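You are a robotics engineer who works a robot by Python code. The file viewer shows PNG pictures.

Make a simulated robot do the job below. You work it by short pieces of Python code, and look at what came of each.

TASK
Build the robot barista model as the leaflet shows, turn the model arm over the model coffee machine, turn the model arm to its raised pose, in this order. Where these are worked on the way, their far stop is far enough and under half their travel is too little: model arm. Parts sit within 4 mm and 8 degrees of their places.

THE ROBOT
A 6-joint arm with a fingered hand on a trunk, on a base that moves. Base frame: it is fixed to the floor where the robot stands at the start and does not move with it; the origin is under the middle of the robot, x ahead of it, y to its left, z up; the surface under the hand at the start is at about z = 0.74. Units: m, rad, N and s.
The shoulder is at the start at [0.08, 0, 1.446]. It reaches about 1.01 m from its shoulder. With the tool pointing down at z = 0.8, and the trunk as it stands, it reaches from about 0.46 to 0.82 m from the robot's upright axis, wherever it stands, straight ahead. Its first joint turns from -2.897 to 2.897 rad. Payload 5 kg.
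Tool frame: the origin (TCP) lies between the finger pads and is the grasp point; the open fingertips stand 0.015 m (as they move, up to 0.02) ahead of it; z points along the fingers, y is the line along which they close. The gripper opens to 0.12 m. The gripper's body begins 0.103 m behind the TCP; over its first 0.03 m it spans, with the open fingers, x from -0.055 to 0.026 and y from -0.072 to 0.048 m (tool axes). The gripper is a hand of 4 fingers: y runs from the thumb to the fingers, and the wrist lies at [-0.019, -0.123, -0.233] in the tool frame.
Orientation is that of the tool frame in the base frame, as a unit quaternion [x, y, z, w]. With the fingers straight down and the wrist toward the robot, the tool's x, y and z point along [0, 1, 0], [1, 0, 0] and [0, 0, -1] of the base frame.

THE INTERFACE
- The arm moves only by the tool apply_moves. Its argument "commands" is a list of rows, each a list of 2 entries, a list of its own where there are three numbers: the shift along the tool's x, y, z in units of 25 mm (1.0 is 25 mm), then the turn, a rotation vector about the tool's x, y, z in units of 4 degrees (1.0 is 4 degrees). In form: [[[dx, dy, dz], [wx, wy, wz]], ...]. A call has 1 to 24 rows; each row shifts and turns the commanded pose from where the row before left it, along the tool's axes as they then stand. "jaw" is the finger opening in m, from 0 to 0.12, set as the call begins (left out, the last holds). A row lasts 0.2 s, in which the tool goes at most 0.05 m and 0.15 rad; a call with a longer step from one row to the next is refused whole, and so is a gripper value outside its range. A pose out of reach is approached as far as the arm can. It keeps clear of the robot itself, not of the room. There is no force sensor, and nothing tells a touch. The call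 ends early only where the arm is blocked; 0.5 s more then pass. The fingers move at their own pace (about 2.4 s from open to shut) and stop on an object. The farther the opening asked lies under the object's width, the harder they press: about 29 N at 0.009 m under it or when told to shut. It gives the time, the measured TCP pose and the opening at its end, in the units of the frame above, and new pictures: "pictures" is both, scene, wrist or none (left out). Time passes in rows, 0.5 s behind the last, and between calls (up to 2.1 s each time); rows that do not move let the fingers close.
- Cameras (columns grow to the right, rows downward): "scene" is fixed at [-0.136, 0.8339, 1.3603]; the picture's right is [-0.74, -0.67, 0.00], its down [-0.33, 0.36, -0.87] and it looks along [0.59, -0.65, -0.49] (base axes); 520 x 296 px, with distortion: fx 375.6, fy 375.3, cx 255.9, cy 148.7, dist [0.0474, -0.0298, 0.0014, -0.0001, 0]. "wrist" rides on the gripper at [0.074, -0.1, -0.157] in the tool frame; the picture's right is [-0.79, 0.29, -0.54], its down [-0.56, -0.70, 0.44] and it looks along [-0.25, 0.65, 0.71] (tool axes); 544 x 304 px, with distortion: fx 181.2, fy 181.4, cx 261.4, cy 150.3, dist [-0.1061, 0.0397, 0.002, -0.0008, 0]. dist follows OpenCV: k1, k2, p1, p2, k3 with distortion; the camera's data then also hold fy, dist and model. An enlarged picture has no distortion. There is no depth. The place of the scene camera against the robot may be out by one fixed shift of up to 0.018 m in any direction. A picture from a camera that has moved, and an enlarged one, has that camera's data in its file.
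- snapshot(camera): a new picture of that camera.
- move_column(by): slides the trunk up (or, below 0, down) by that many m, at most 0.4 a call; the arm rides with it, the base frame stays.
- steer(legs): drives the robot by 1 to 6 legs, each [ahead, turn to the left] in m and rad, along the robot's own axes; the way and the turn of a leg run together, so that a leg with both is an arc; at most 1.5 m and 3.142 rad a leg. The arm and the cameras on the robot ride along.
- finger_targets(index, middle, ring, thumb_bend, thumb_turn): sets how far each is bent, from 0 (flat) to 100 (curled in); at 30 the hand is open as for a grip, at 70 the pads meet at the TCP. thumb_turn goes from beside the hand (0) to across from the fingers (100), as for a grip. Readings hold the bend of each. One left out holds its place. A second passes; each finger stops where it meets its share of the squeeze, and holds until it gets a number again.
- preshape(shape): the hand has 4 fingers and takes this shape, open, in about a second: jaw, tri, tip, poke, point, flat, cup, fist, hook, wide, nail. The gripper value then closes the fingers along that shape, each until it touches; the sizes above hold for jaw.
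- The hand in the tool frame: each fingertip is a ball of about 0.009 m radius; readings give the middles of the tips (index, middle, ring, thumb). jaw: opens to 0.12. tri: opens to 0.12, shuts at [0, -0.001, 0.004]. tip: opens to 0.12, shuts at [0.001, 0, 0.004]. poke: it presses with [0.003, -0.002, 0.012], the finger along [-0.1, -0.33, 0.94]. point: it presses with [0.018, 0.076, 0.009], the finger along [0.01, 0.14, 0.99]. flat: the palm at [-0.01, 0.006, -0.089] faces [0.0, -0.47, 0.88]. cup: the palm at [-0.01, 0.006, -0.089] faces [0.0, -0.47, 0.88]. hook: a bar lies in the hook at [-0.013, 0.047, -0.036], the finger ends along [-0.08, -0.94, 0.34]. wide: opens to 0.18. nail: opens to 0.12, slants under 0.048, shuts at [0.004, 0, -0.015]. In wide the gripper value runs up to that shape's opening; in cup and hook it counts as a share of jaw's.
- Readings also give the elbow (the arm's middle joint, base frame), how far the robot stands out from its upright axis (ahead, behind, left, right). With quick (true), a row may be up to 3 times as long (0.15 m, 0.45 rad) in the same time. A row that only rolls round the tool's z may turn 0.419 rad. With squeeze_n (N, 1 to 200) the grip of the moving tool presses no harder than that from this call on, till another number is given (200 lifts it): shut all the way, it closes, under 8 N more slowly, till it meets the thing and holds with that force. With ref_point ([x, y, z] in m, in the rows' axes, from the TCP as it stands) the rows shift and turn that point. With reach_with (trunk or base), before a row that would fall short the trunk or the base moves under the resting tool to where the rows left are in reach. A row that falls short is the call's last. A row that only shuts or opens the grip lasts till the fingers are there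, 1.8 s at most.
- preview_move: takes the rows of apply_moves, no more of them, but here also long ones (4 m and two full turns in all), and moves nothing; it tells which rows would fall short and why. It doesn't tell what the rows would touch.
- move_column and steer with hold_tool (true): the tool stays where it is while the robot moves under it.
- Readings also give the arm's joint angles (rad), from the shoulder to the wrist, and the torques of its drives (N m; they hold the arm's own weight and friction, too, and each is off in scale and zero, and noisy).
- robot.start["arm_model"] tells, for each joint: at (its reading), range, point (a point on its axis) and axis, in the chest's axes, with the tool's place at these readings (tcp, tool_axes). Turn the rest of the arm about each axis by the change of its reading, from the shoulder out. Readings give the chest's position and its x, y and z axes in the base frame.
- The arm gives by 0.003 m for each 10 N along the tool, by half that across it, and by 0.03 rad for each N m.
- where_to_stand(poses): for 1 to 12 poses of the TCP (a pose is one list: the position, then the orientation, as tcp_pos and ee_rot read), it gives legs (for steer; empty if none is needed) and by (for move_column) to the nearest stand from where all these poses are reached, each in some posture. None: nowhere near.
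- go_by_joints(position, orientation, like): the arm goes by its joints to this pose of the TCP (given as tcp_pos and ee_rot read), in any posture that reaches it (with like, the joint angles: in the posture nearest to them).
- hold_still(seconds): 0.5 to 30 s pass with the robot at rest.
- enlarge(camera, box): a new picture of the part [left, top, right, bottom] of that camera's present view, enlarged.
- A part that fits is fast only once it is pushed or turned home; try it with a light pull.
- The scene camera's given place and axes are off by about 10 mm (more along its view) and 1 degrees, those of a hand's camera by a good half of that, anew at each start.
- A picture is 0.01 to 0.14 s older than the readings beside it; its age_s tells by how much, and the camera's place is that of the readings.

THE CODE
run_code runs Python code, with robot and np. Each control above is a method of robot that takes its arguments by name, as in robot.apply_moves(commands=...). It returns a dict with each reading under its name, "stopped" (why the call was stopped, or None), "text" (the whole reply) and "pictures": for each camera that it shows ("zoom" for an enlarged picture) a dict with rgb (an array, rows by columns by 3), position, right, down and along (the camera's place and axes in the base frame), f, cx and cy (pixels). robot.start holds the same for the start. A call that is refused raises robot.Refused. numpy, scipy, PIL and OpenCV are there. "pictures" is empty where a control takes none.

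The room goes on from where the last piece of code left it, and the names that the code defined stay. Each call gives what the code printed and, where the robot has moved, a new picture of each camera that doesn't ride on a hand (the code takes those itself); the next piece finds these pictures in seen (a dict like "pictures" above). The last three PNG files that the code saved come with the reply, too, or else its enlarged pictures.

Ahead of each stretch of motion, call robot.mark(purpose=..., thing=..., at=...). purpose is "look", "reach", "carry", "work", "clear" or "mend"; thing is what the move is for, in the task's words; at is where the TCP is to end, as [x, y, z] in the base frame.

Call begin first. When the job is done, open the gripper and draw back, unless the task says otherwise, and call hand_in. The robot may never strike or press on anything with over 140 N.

Request:
begin()

```text
The code runs in /workdir/runs/start0.
clock: 0.0
tcp_pos: [0.7046, 0.1194, 1.1133]
ee_rot: [0.707, 0.707, -0.001, 0.0]
opening: 0.1196
shape: jaw
bend: [30.0, 30.0, 30.0, 30.0, 97.0]
fingertips: [[0.008, 0.0682, 0.0044], [-0.0138, 0.0691, 0.0044], [-0.0351, 0.0697, 0.0001], [0.0006, -0.069, 0.0019]]
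joint angles: [-0.197, 0.571, 0.0, 1.826, -0.12, -1.759, 0.134]
joint torques: [-1.27, 26.91, -0.3, 6.39, -0.13, 1.15, 0.07]
elbow: [0.3286, 0.0473, 1.126]
trunk travel left (down, up): [-0.725, 0.115]
robot x, y, heading: [-0.0008, 0.0019, 0.0]
stands out: [0.797, 0.296, 0.338, 0.338]
chest position: [0.0013, -0.0007, 1.4453]
chest axes: [[1.0, 0.0, -0.0001], [0.0, 1.0, 0.0], [0.0001, 0.0, 1.0]]
at 0 s; pictures: scene
```

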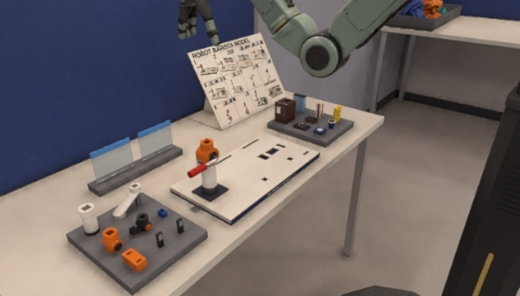

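```python
import numpy as np, cv2
from PIL import Image
print(robot.start.keys())
print(robot.start['arm_model'])
def save(p,name):
    Image.fromarray(np.asarray(p['rgb']).astype(np.uint8)).save(name)
r=robot.snapshot(camera='wrist'); 
p=r['pictures']['wrist']; print({k:v for k,v in p.items() if k!='rgb'})
save(p,'w0.png')
r=robot.enlarge(camera='scene',box=[180,25,300,135]); p=r['pictures']['zoom']; save(p,'z1.png'); print({k:v for k,v in p.items() if k!='rgb'}, p['rgb'].shape)
r=robot.snapshot(camera='scene'); p=r['pictures']['scene']; print({k:v for k,v in p.items() if k!='rgb'}, p['rgb'].shape)
```

```text
dict_keys(['stopped', 'text', 'clock', 'tcp_pos', 'ee_rot', 'opening', 'shape', 'bend', 'fingertips', 'joint angles', 'joint torques', 'elbow', 'trunk travel left (down, up)', 'robot x, y, heading', 'stands out', 'chest position', 'chest axes', 'pictures', 'arm_model'])
{'at': [-0.19635, 0.57055, 0.0, 1.82561, -0.11973, -1.75842, 0.13509], 'range': [[-2.86234, 2.86234], [-1.15192, 2.16421], [0.0, 0.0], [0.03491, 2.56563], [-2.86234, 2.86234], [-2.00713, 2.00713], [-3.00197, 3.00197]], 'point': [[0.0798, -0.0001, 0.1051], [0.0799, -0.0001, 0.0001], [0.1446, 0.0128, -0.1027], [0.3275, 0.0492, -0.3216], [0.4277, 0.0692, -0.2679], [0.5815, 0.0997, -0.0981], [0.6236, 0.0997, -0.154]], 'axis': [[0.0001, 0.0, -1.0], [0.1951, -0.9808, 0.0], [0.0, 0.0, 0.0], [0.1951, -0.9808, 0.0], [0.6651, 0.1323, 0.7349], [0.1077, -0.9909, 0.0809], [0.6019, 0.0002, -0.7986]], 'slides': [False, False, False, False, False, False, False], 'tcp': [0.7044, 0.1192, -0.3311], 'tool_axes': [[-0.0001, 1.0, 0.0002], [1.0, 0.0001, 0.0001], [0.0001, 0.0002, -1.0]]}
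{'position': array([0.6048, 0.1943, 1.2704]), 'right': array([ 0.2875, -0.7888,  0.5432]), 'down': array([-0.7007, -0.5599, -0.4422]), 'along': array([ 0.653 , -0.2535, -0.7138]), 'f': 181.2, 'cx': 261.4, 'cy': 150.3, 'fy': 181.4, 'dist': array([-0.1061,  0.0397,  0.002 , -0.0008,  0.    ]), 'model': 'radial', 'age_s': 0.041}
{'position': array([-0.136 ,  0.8339,  1.3603]), 'right': array([-0.7424, -0.67  ,  0.    ]), 'down': array([-0.3254,  0.3605, -0.8742]), 'along': array([ 0.5857, -0.649 , -0.4856]), 'f': 1011.4, 'cx': 302.5, 'cy': 332.1, 'age_s': 0.113} (295, 520, 3)
{'position': array([-0.136 ,  0.8339,  1.3603]), 'right': array([-0.7424, -0.67  ,  0.    ]), 'down': array([-0.3254,  0.3605, -0.8742]), 'along': array([ 0.5857, -0.649 , -0.4856]), 'f': 375.6, 'cx': 255.9, 'cy': 148.7, 'fy': 375.3, 'dist': array([ 0.0474, -0.0298,  0.0014, -0.0001,  0.    ]), 'model': 'radial', 'age_s': 0.113} (296, 520, 3)
at 0 s; pictures: w0.png, z1.png
```

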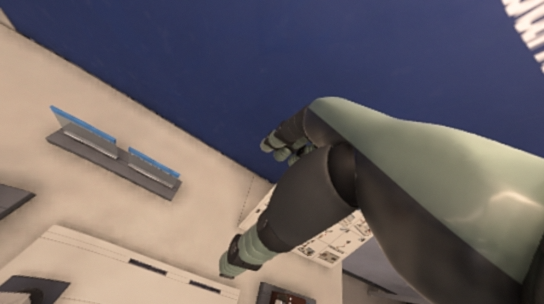

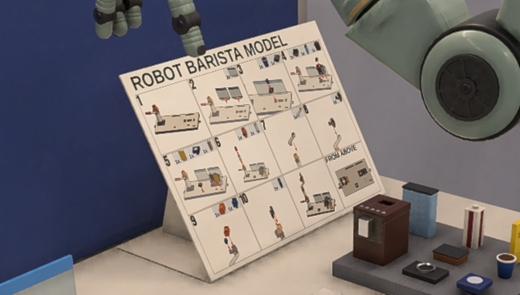

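```python
def zoom(cam,box,name=None,up=1):
    r=robot.enlarge(camera=cam,box=[float(b) for b in box]); p=r['pictures']['zoom']
    if name:
        im=Image.fromarray(np.asarray(p['rgb']).astype(np.uint8))
        if up!=1: im=im.resize((int(im.width*up),int(im.height*up)),Image.BICUBIC)
        im.save(name)
    return p
a=zoom('scene',[185,40,245,74],'a.png',2.5)
b=zoom('scene',[230,32,290,66],'b.png',2.5)
c=zoom('scene',[195,68,255,102],'c.png',2.5)
print(a['f'],a['cx'],a['cy'],a['rgb'].shape)
```

```text
3264.5 614.4 943.4 (295, 520, 3)
at 0 s; pictures: a.png, b.png, c.png
```

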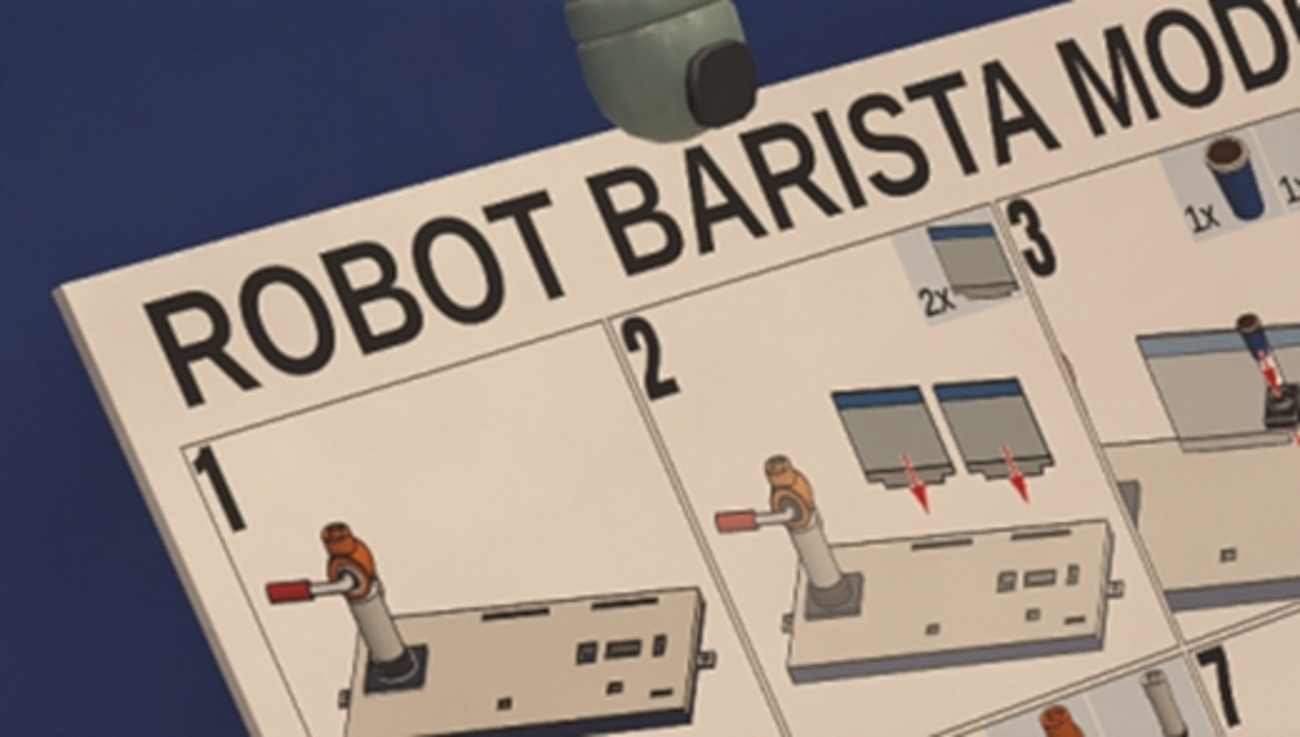

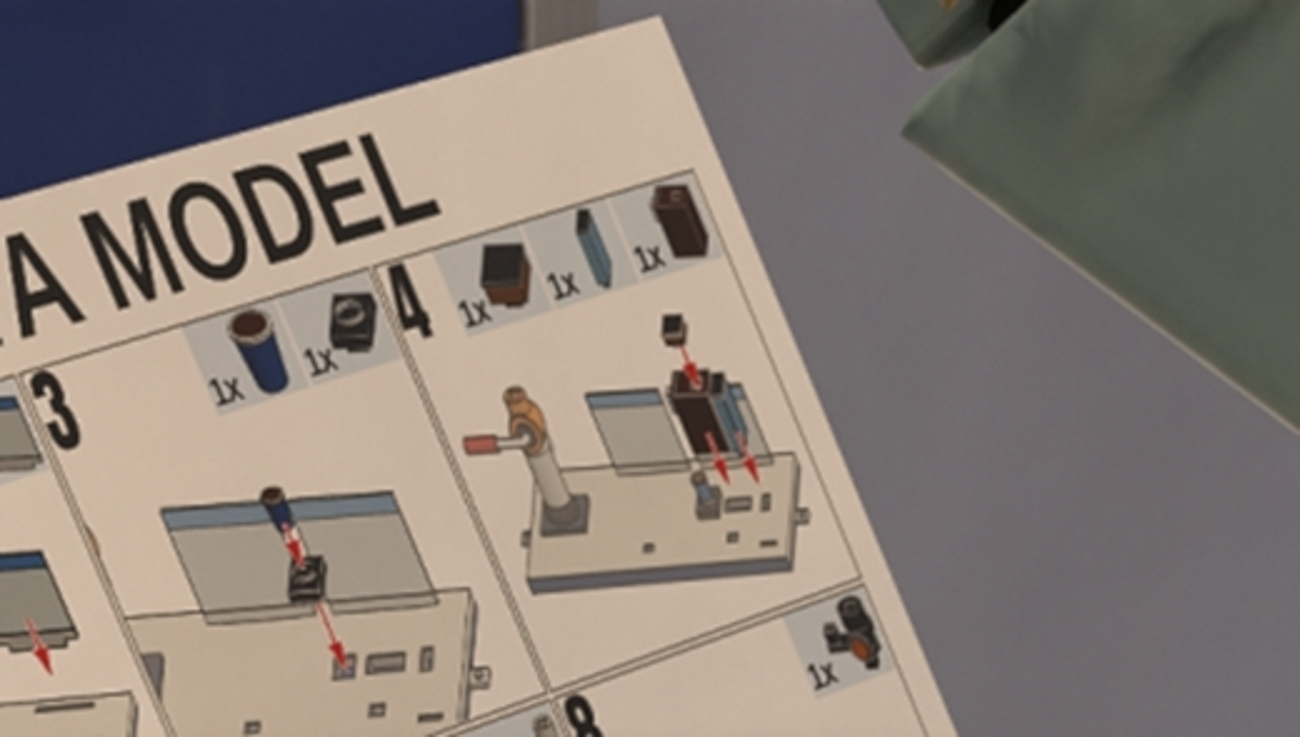

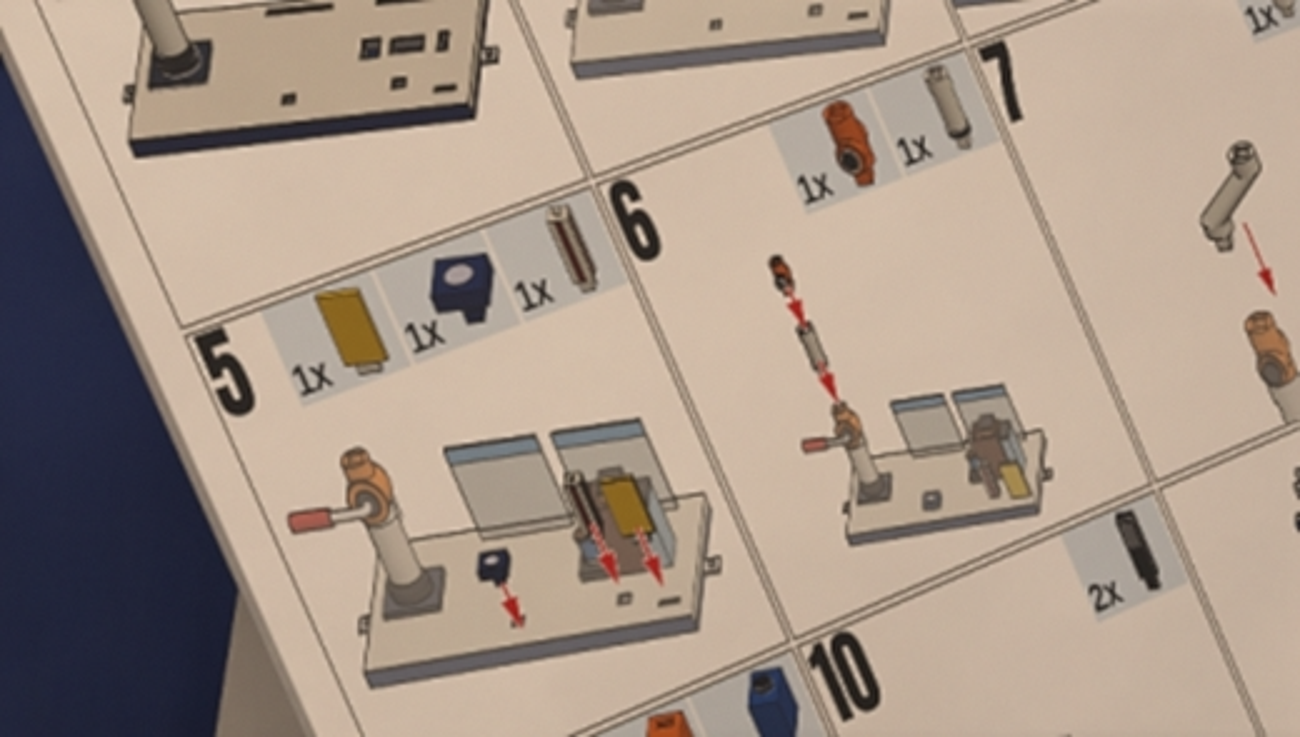

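```python
def mosaic(cam,box,S=8.0,tile=(60,34)):
    # undistorted high-res mosaic; returns image, f,cx,cy
    x0,y0,x1,y1=box
    out=None
    ps=[]
    for y in np.arange(y0,y1,tile[1]-4):
        for x in np.arange(x0,x1,tile[0]-4):
            ps.append(zoom(cam,[x,y,x+tile[0],y+tile[1]]))
    f0=375.6 if cam=='scene' else 181.2; cx0=255.9 if cam=='scene' else 261.4; cy0=148.7 if cam=='scene' else 150.3
    F=f0*S; CX=(cx0-x0)*S; CY=(cy0-y0)*S
    W=int((x1-x0)*S);H=int((y1-y0)*S)
    acc=np.zeros((H,W,3),np.float32);wt=np.zeros((H,W),np.float32)
    for p in ps:
        k=F/p['f']
        M=np.array([[k,0,CX-k*p['cx']],[0,k,CY-k*p['cy']]])
        im=np.asarray(p['rgb']).astype(np.float32)
        m=np.ones(im.shape[:2],np.float32); m[:3]=0;m[-3:]=0;m[:,:3]=0;m[:,-3:]=0
        w=cv2.warpAffine(m,M,(W,H),flags=cv2.INTER_LINEAR)
        acc+=cv2.warpAffine(im,M,(W,H),flags=cv2.INTER_CUBIC)*w[...,None]; wt+=w
    img=(acc/np.maximum(wt,1e-3)[...,None]).clip(0,255).astype(np.uint8)
    q=dict(ps[0]); q.update(rgb=img,f=F,cx=CX,cy=CY)
    return q
L=mosaic('scene',[180,25,300,135],S=10)
save(L,'L.png')
```

```text
at 0 s; pictures: L.png
```

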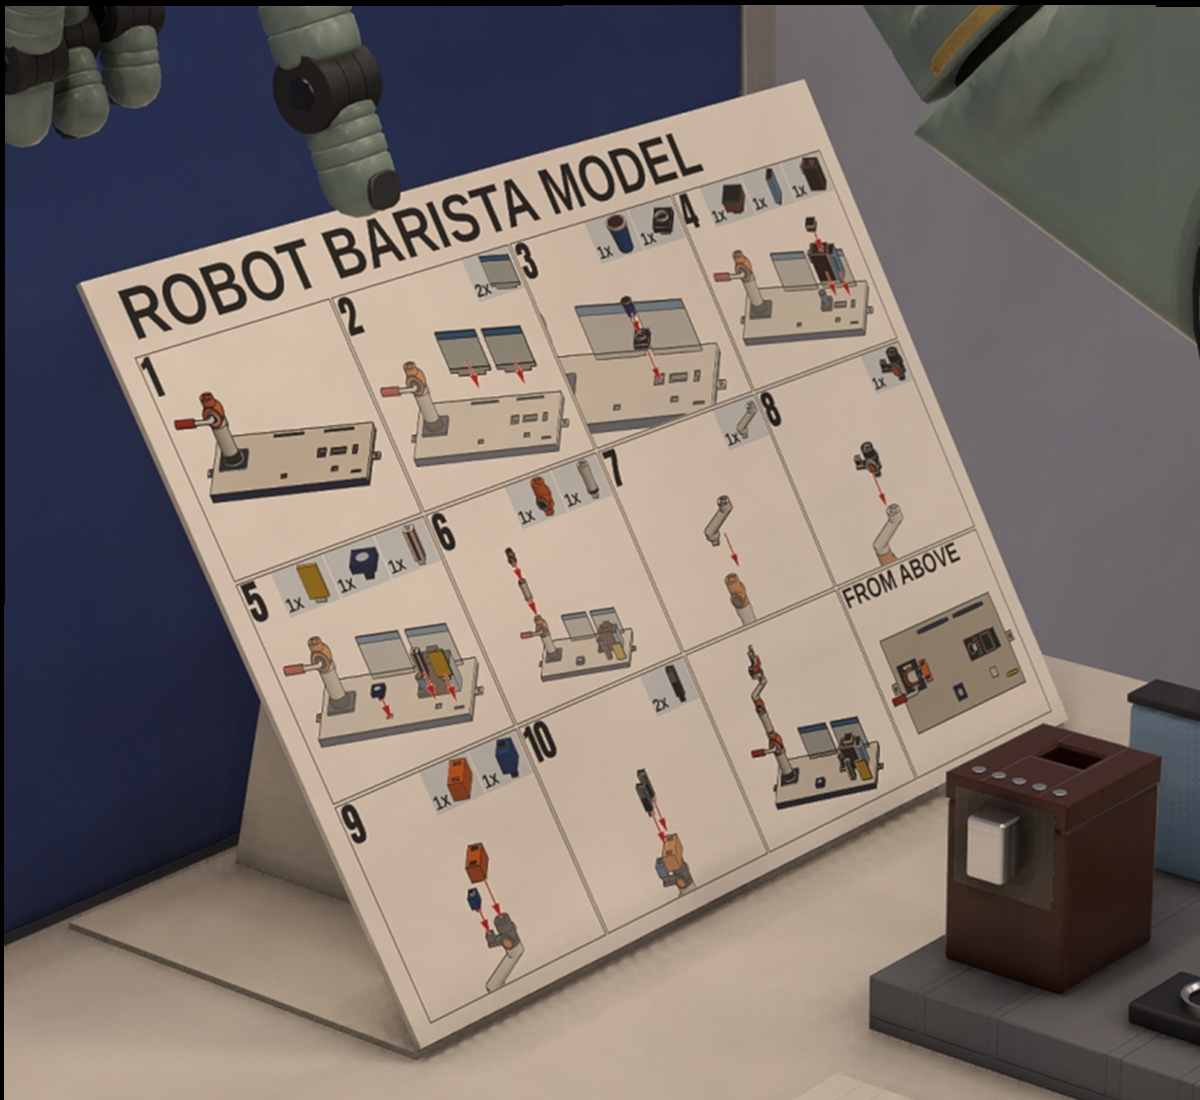

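```python
L=mosaic('scene',[180,25,300,135],S=16,tile=(40,23))
src=np.float32([[135,357],[821,150],[1051,712],[431,1023]])*1.6
W,H=3000,2100
Hm=cv2.getPerspectiveTransform(src,np.float32([[0,0],[W,0],[W,H],[0,H]]))
R=cv2.warpPerspective(L['rgb'],Hm,(W,H),flags=cv2.INTER_CUBIC)
Image.fromarray(R[:1400,:1500]).save('a.png')
Image.fromarray(R[:1400,1500:]).save('b.png')
Image.fromarray(R[1400:,:]).resize((2100,490),Image.LANCZOS).save('c.png')
```

```text
at 0 s; pictures: a.png, b.png
```

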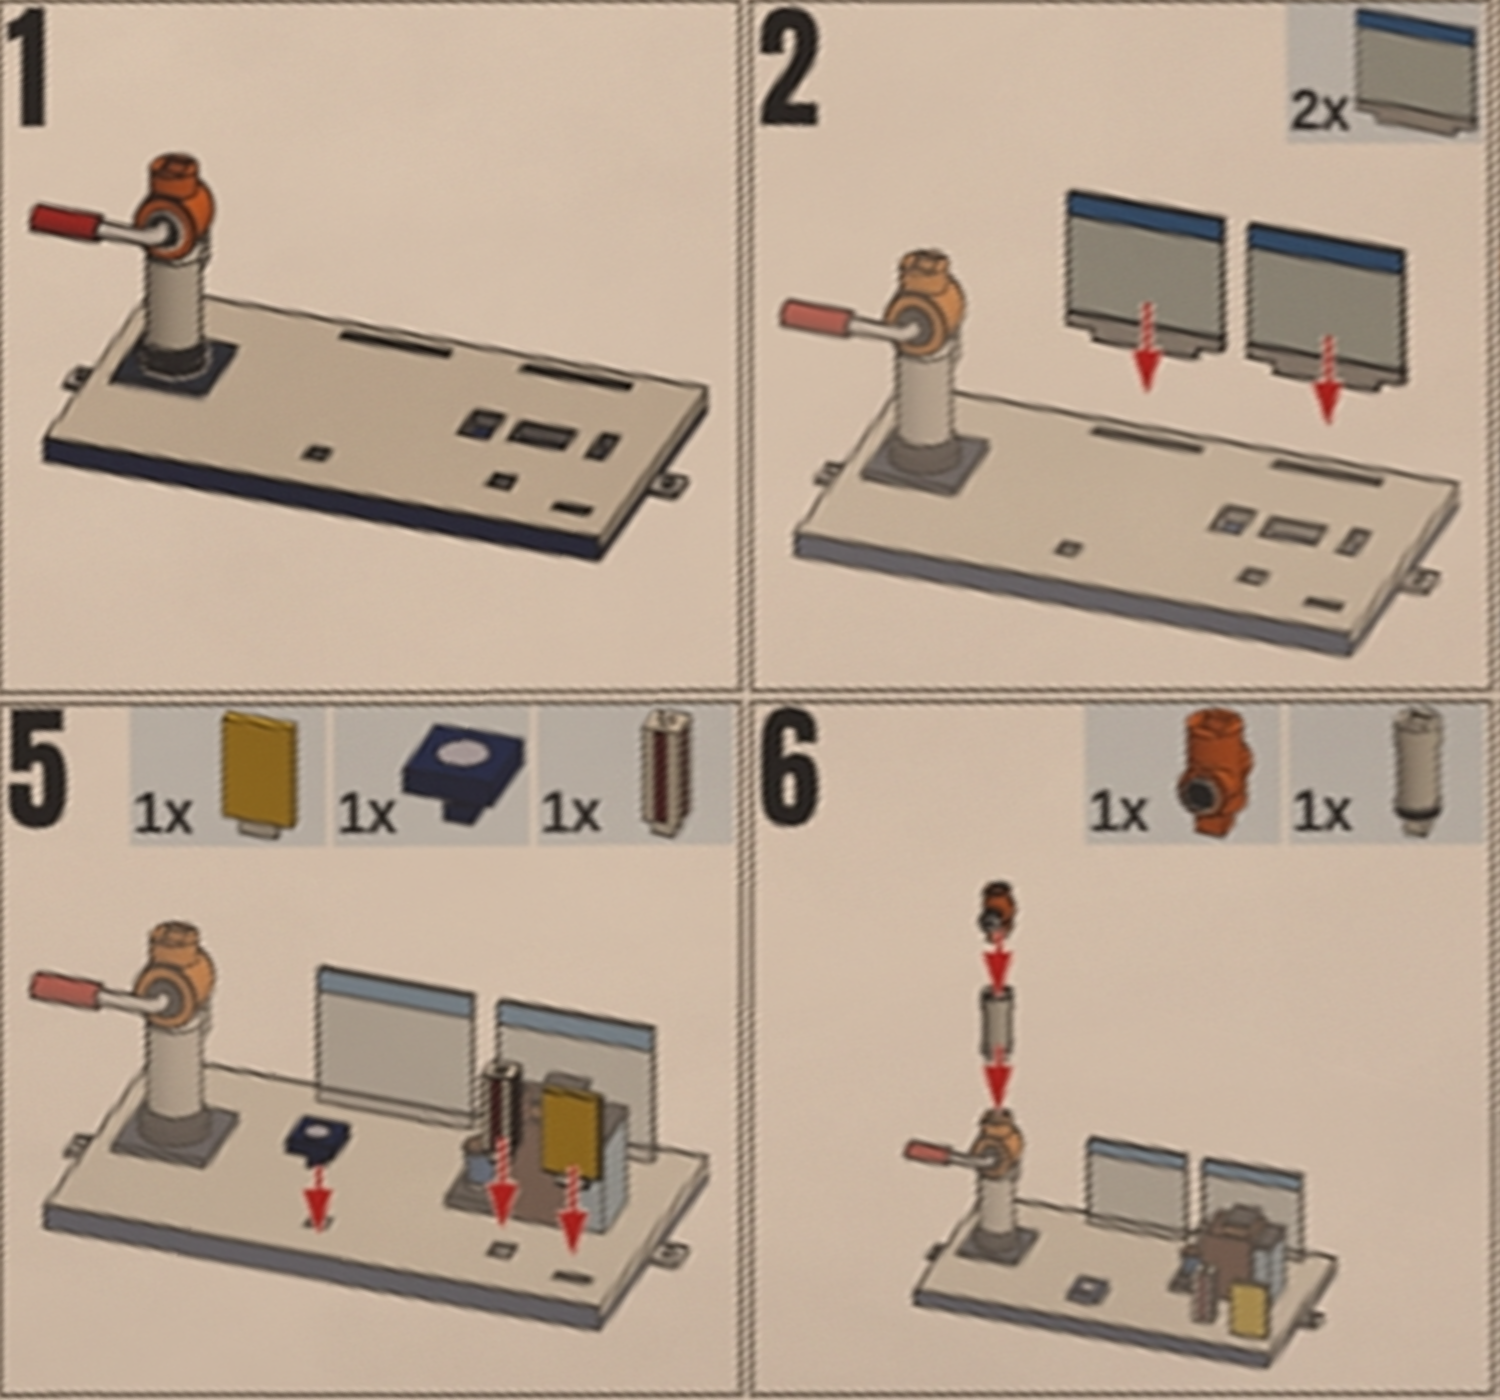

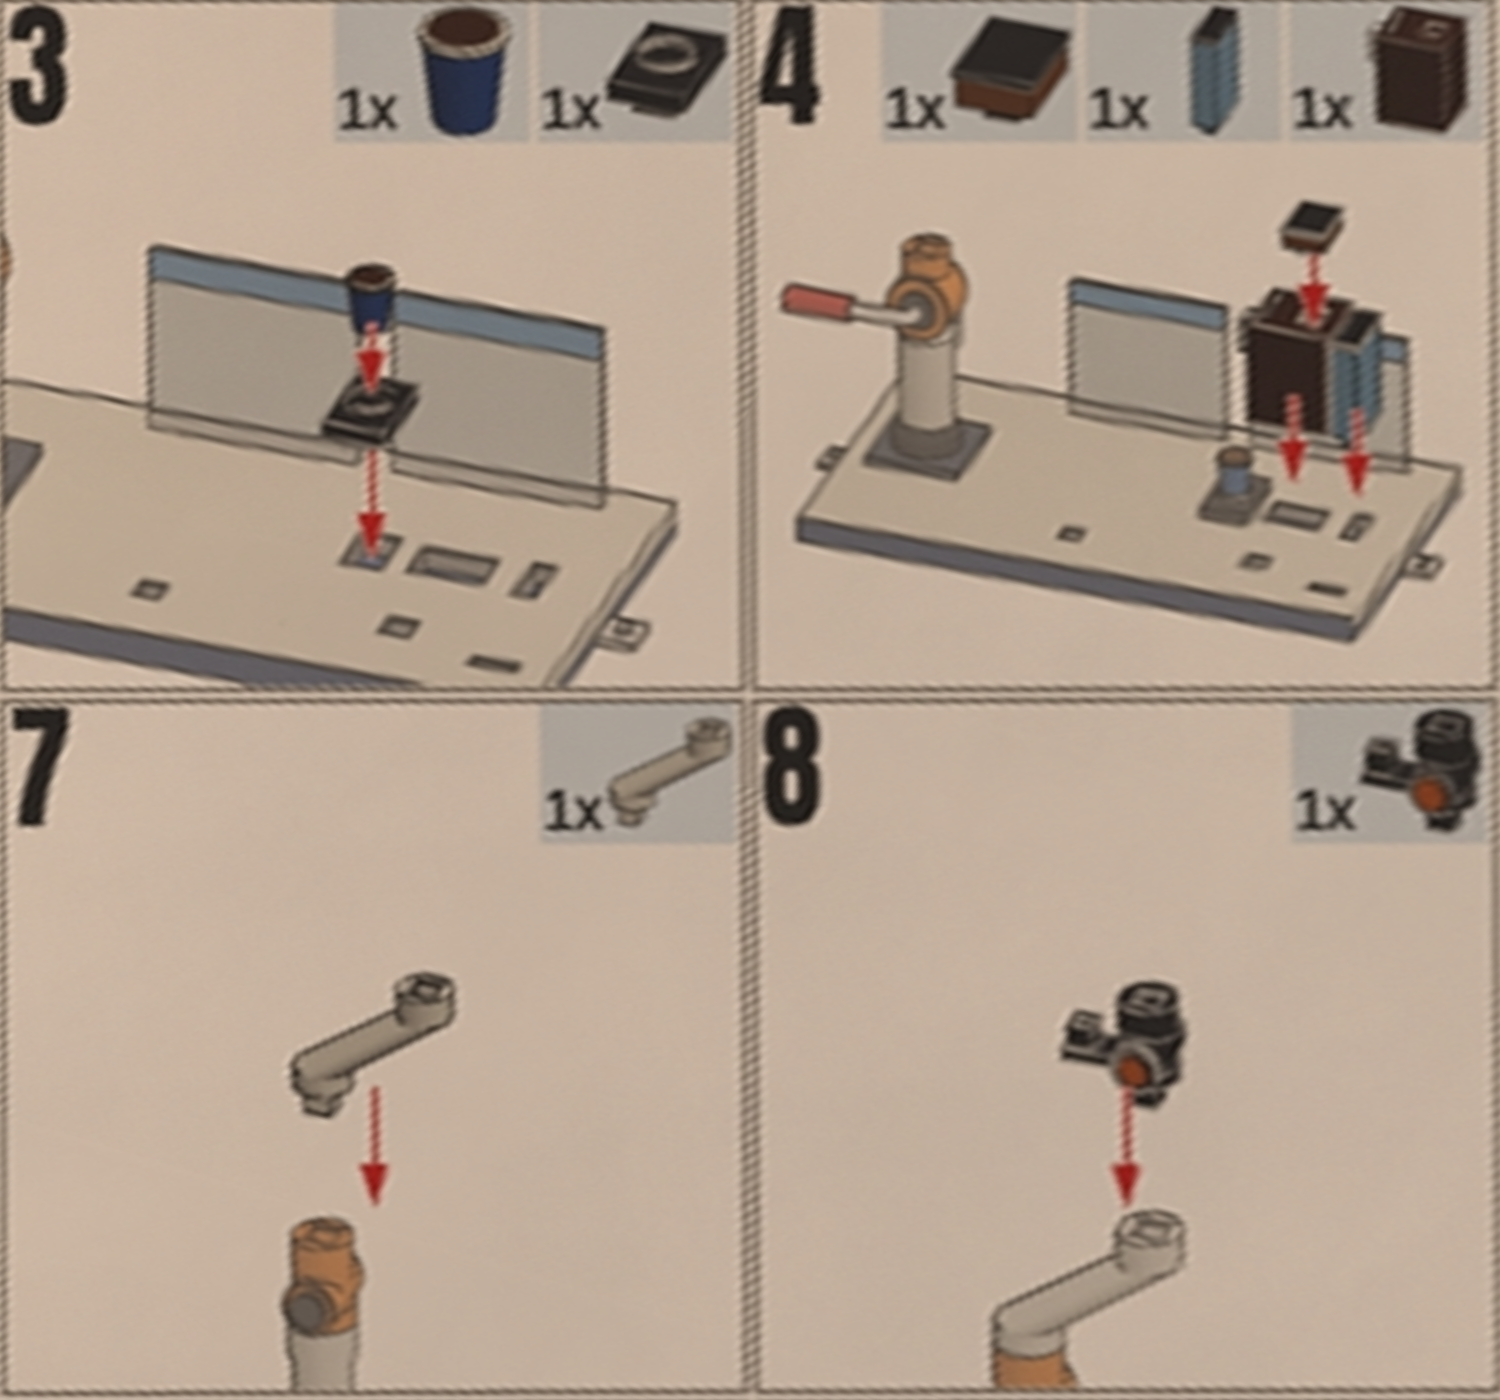

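```python
Image.fromarray(R[1400:,:1500]).save('a.png')
Image.fromarray(R[1400:,1500:]).save('b.png')
```

```text
at 0 s; pictures: a.png, b.png
```

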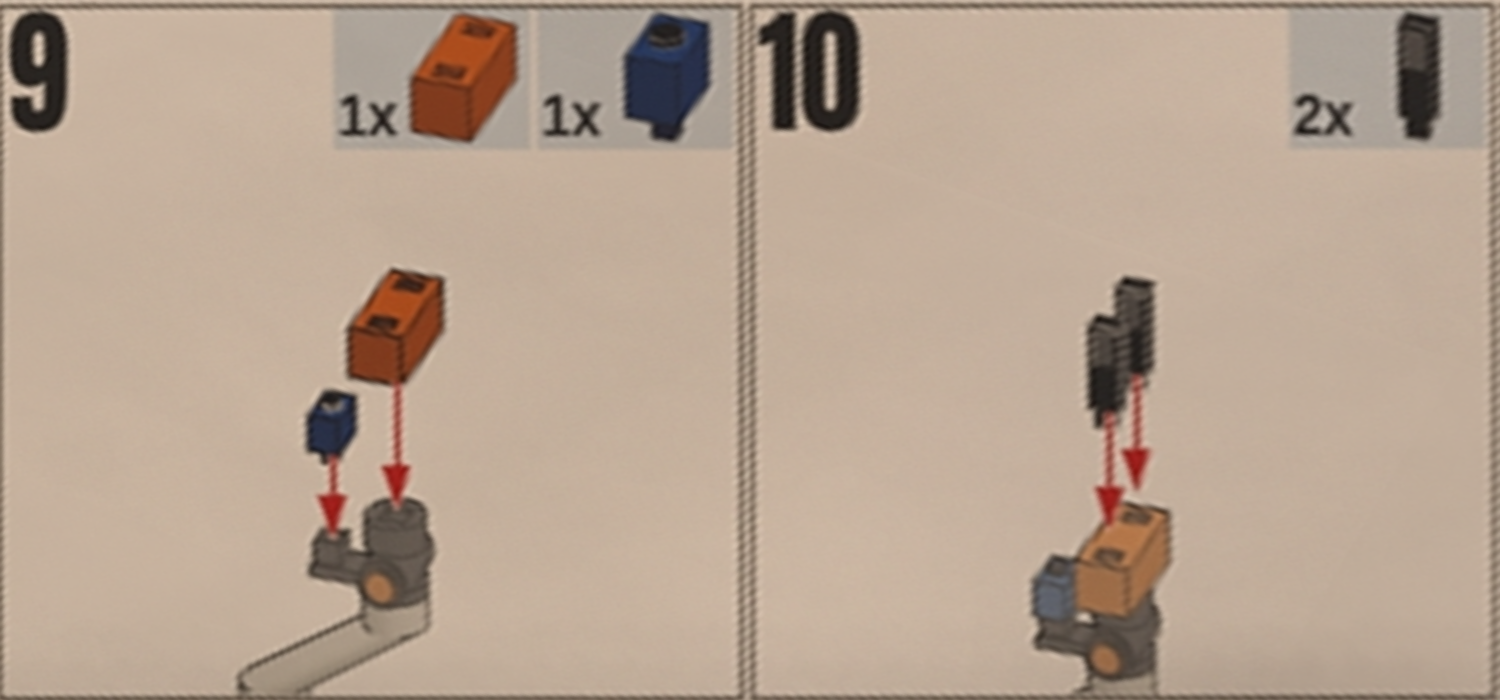

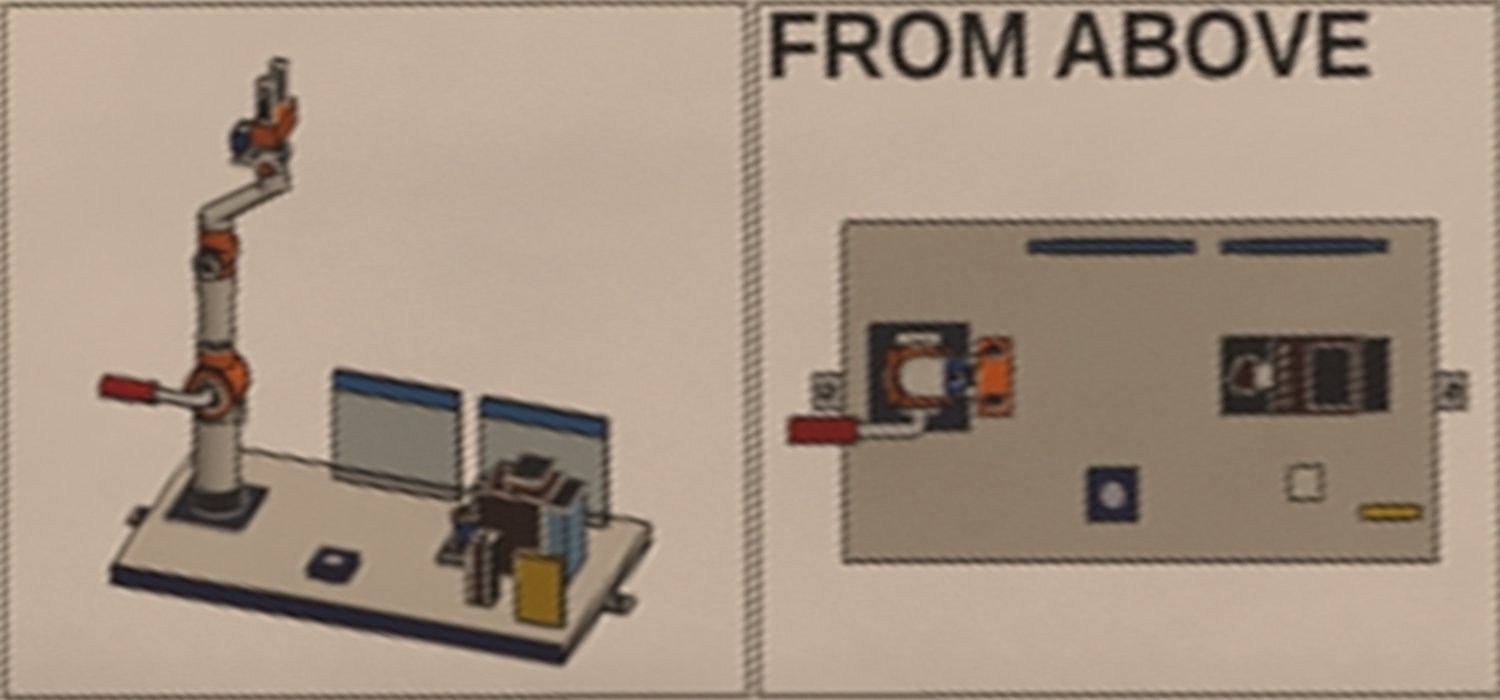

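```python
TL=mosaic('scene',[60,175,215,296],S=9); save(TL,'a.png')
TR=mosaic('scene',[260,85,365,150],S=13,tile=(40,23)); save(TR,'b.png')
BP=mosaic('scene',[160,125,330,230],S=9); save(BP,'c.png')
```

```text
Traceback (most recent call last):
  File "code6", line 2, in <module>
    TL=mosaic('scene',[60,175,215,296],S=9); save(TL,'a.png')
  File "code3", line 9, in mosaic
    ps.append(zoom(cam,[x,y,x+tile[0],y+tile[1]]))
              ~~~~^^^^^^^^^^^^^^^^^^^^^^^^^^^^^^^
  File "code2", line 3, in zoom
    r=robot.enlarge(camera=cam,box=[float(b) for b in box]); p=r['pictures']['zoom']
Refused: 299.0 is not a number from 0 to 296
at 0 s; pictures: 050_zoom.png, 051_zoom.png, 052_zoom.png
```

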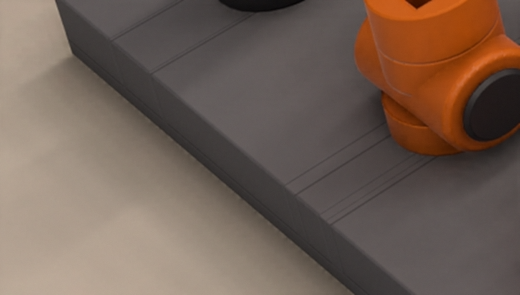

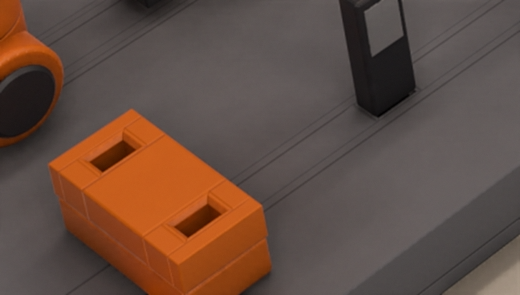

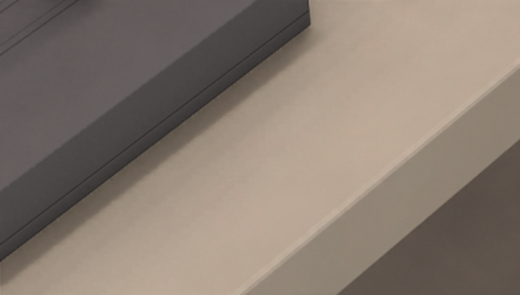

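```python
def mosaic(cam,box,S=8.0,tile=(60,34)):
    x0,y0,x1,y1=box
    WW,HH=(520,296) if cam=='scene' else (544,304)
    ps=[]
    for y in np.arange(y0,y1-3,tile[1]-4):
        for x in np.arange(x0,x1-3,tile[0]-4):
            xx=min(max(x-1,0),WW-tile[0]); yy=min(max(y-1,0),HH-tile[1])
            ps.append(zoom(cam,[xx,yy,xx+tile[0],yy+tile[1]]))
    f0=375.6 if cam=='scene' else 181.2; cx0=255.9 if cam=='scene' else 261.4; cy0=148.7 if cam=='scene' else 150.3
    F=f0*S; CX=(cx0-x0)*S; CY=(cy0-y0)*S
    W=int((x1-x0)*S);H=int((y1-y0)*S)
    acc=np.zeros((H,W,3),np.float32);wt=np.zeros((H,W),np.float32)
    for p in ps:
        k=F/p['f']
        M=np.array([[k,0,CX-k*p['cx']],[0,k,CY-k*p['cy']]])
        im=np.asarray(p['rgb']).astype(np.float32)
        m=np.ones(im.shape[:2],np.float32); m[:3]=0;m[-3:]=0;m[:,:3]=0;m[:,-3:]=0
        w=cv2.warpAffine(m,M,(W,H),flags=cv2.INTER_LINEAR)
        acc+=cv2.warpAffine(im,M,(W,H),flags=cv2.INTER_CUBIC)*w[...,None]; wt+=w
    img=(acc/np.maximum(wt,1e-3)[...,None]).clip(0,255).astype(np.uint8)
    q=dict(ps[0]); q.update(rgb=img,f=F,cx=CX,cy=CY)
    return q
TL=mosaic('scene',[60,175,215,296],S=9); save(TL,'a.png')
TR=mosaic('scene',[260,85,365,150],S=13,tile=(40,23)); save(TR,'b.png')
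BP=mosaic('scene',[160,125,330,230],S=9); save(BP,'c.png')
```

```text
at 0 s; pictures: a.png, b.png, c.png
```

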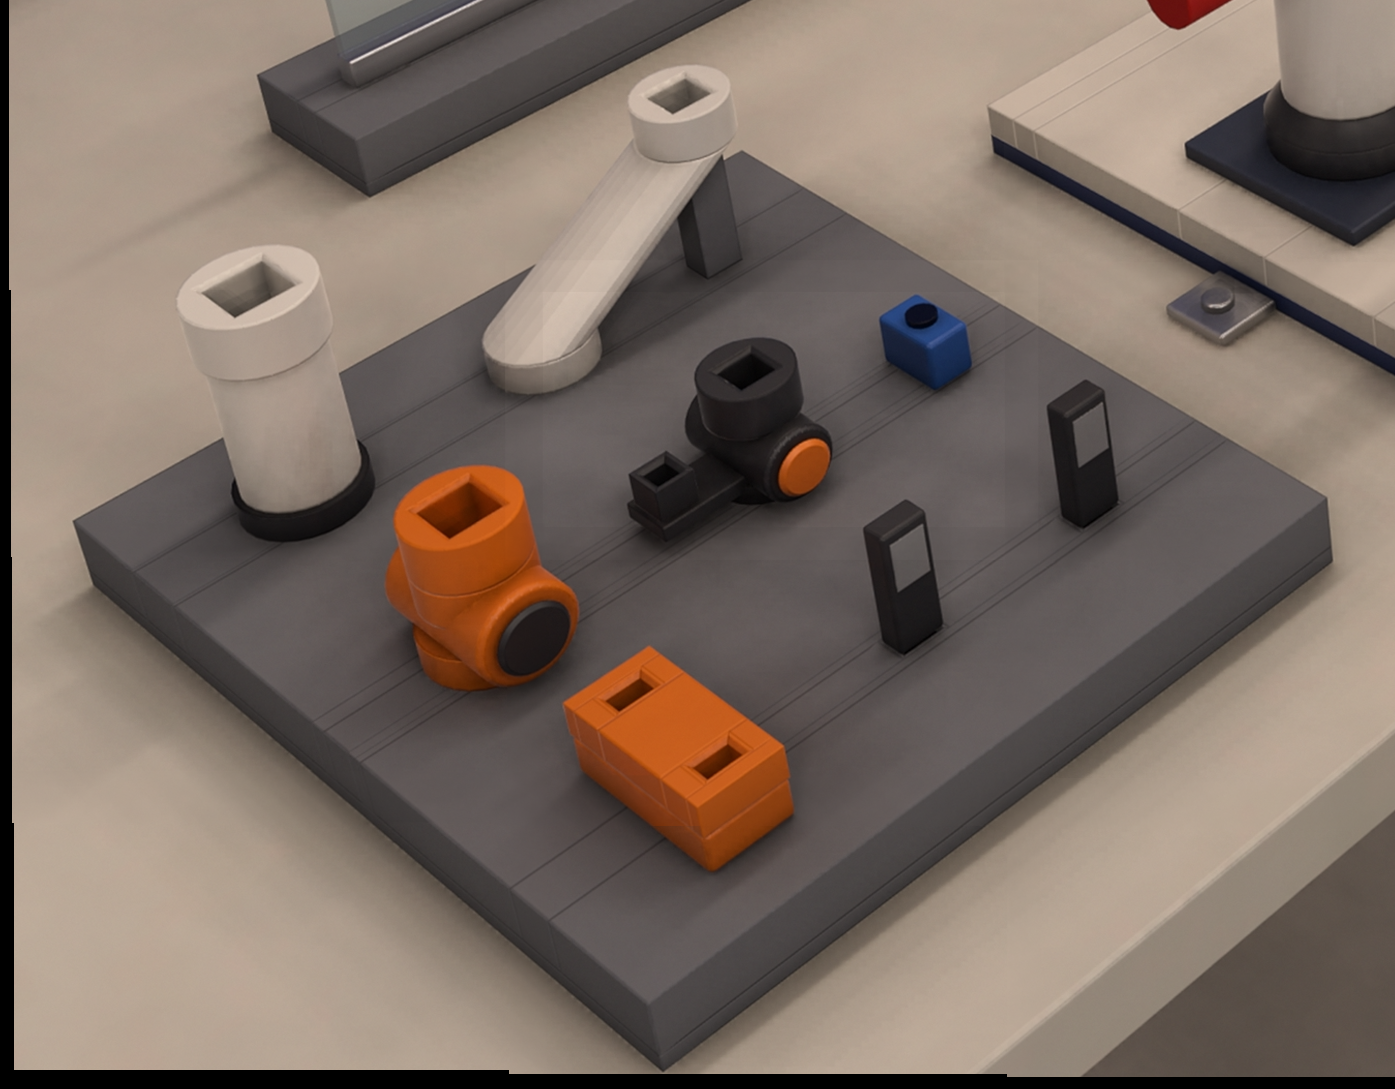

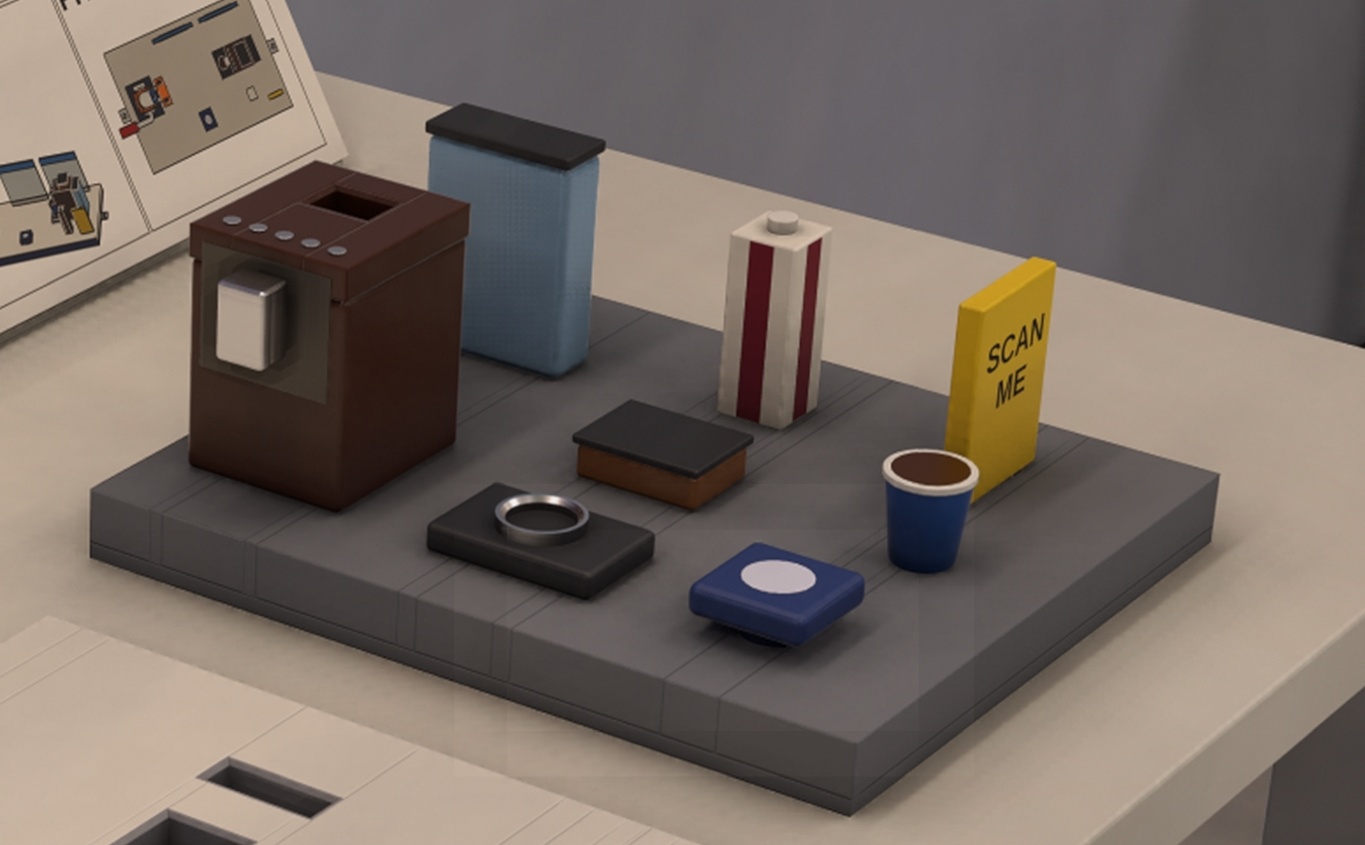

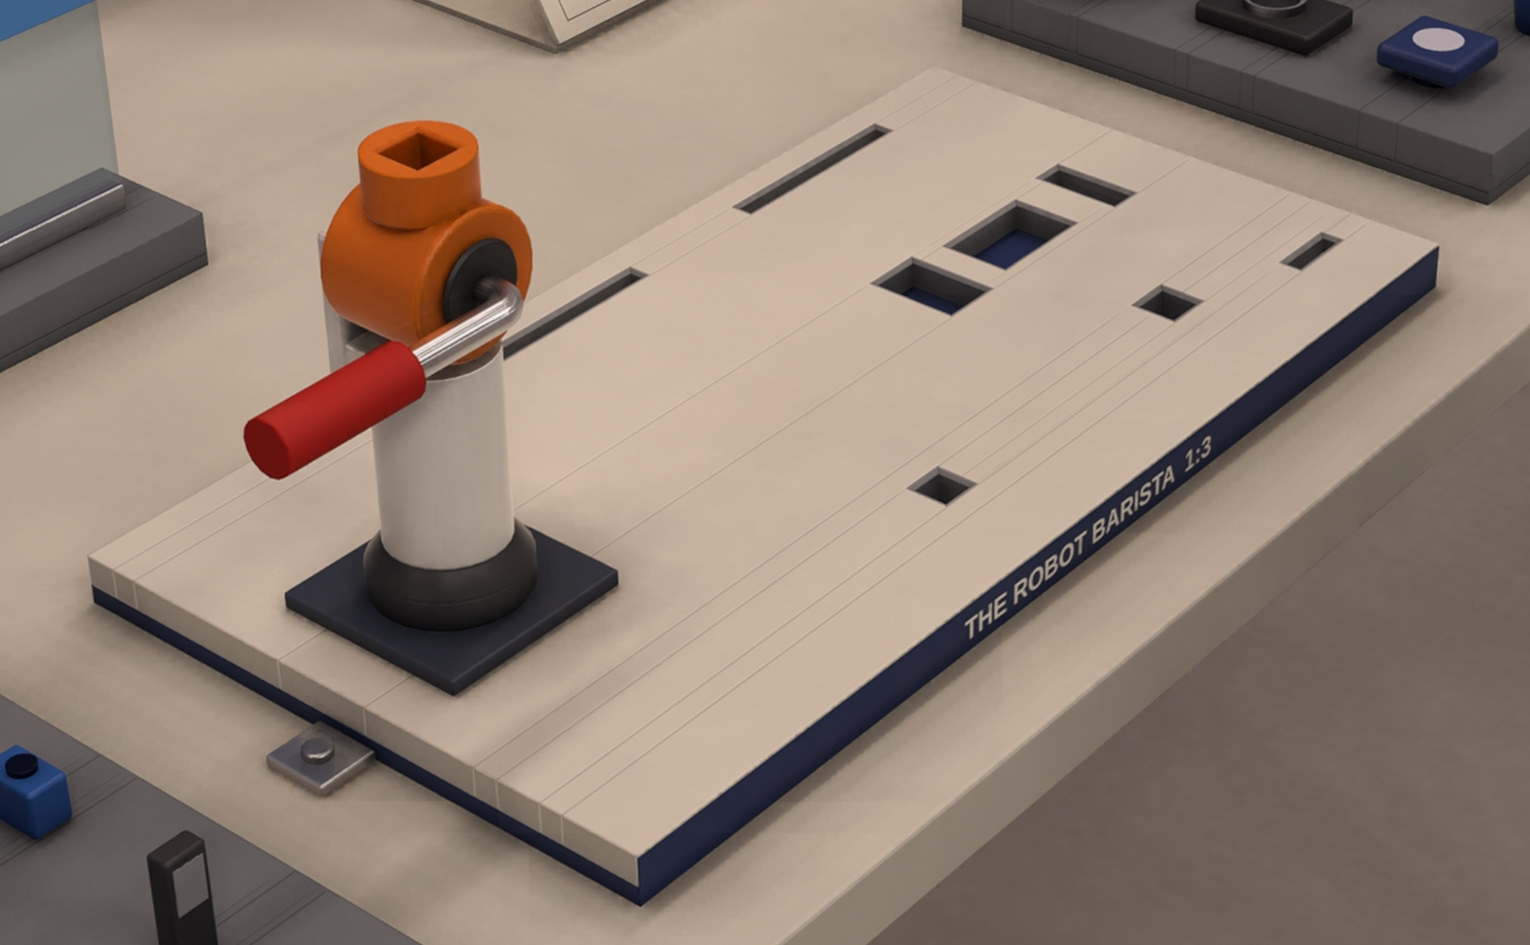

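```python
SR=mosaic('scene',[80,110,195,205],S=11); save(SR,'a.png')
HD=mosaic('scene',[165,0,235,55],S=14,tile=(40,23)); save(HD,'b.png')
W0=mosaic('wrist',[0,0,544,304],S=3,tile=(140,78)); save(W0,'c.png')
```

```text
at 0 s; pictures: a.png, b.png, c.png
```

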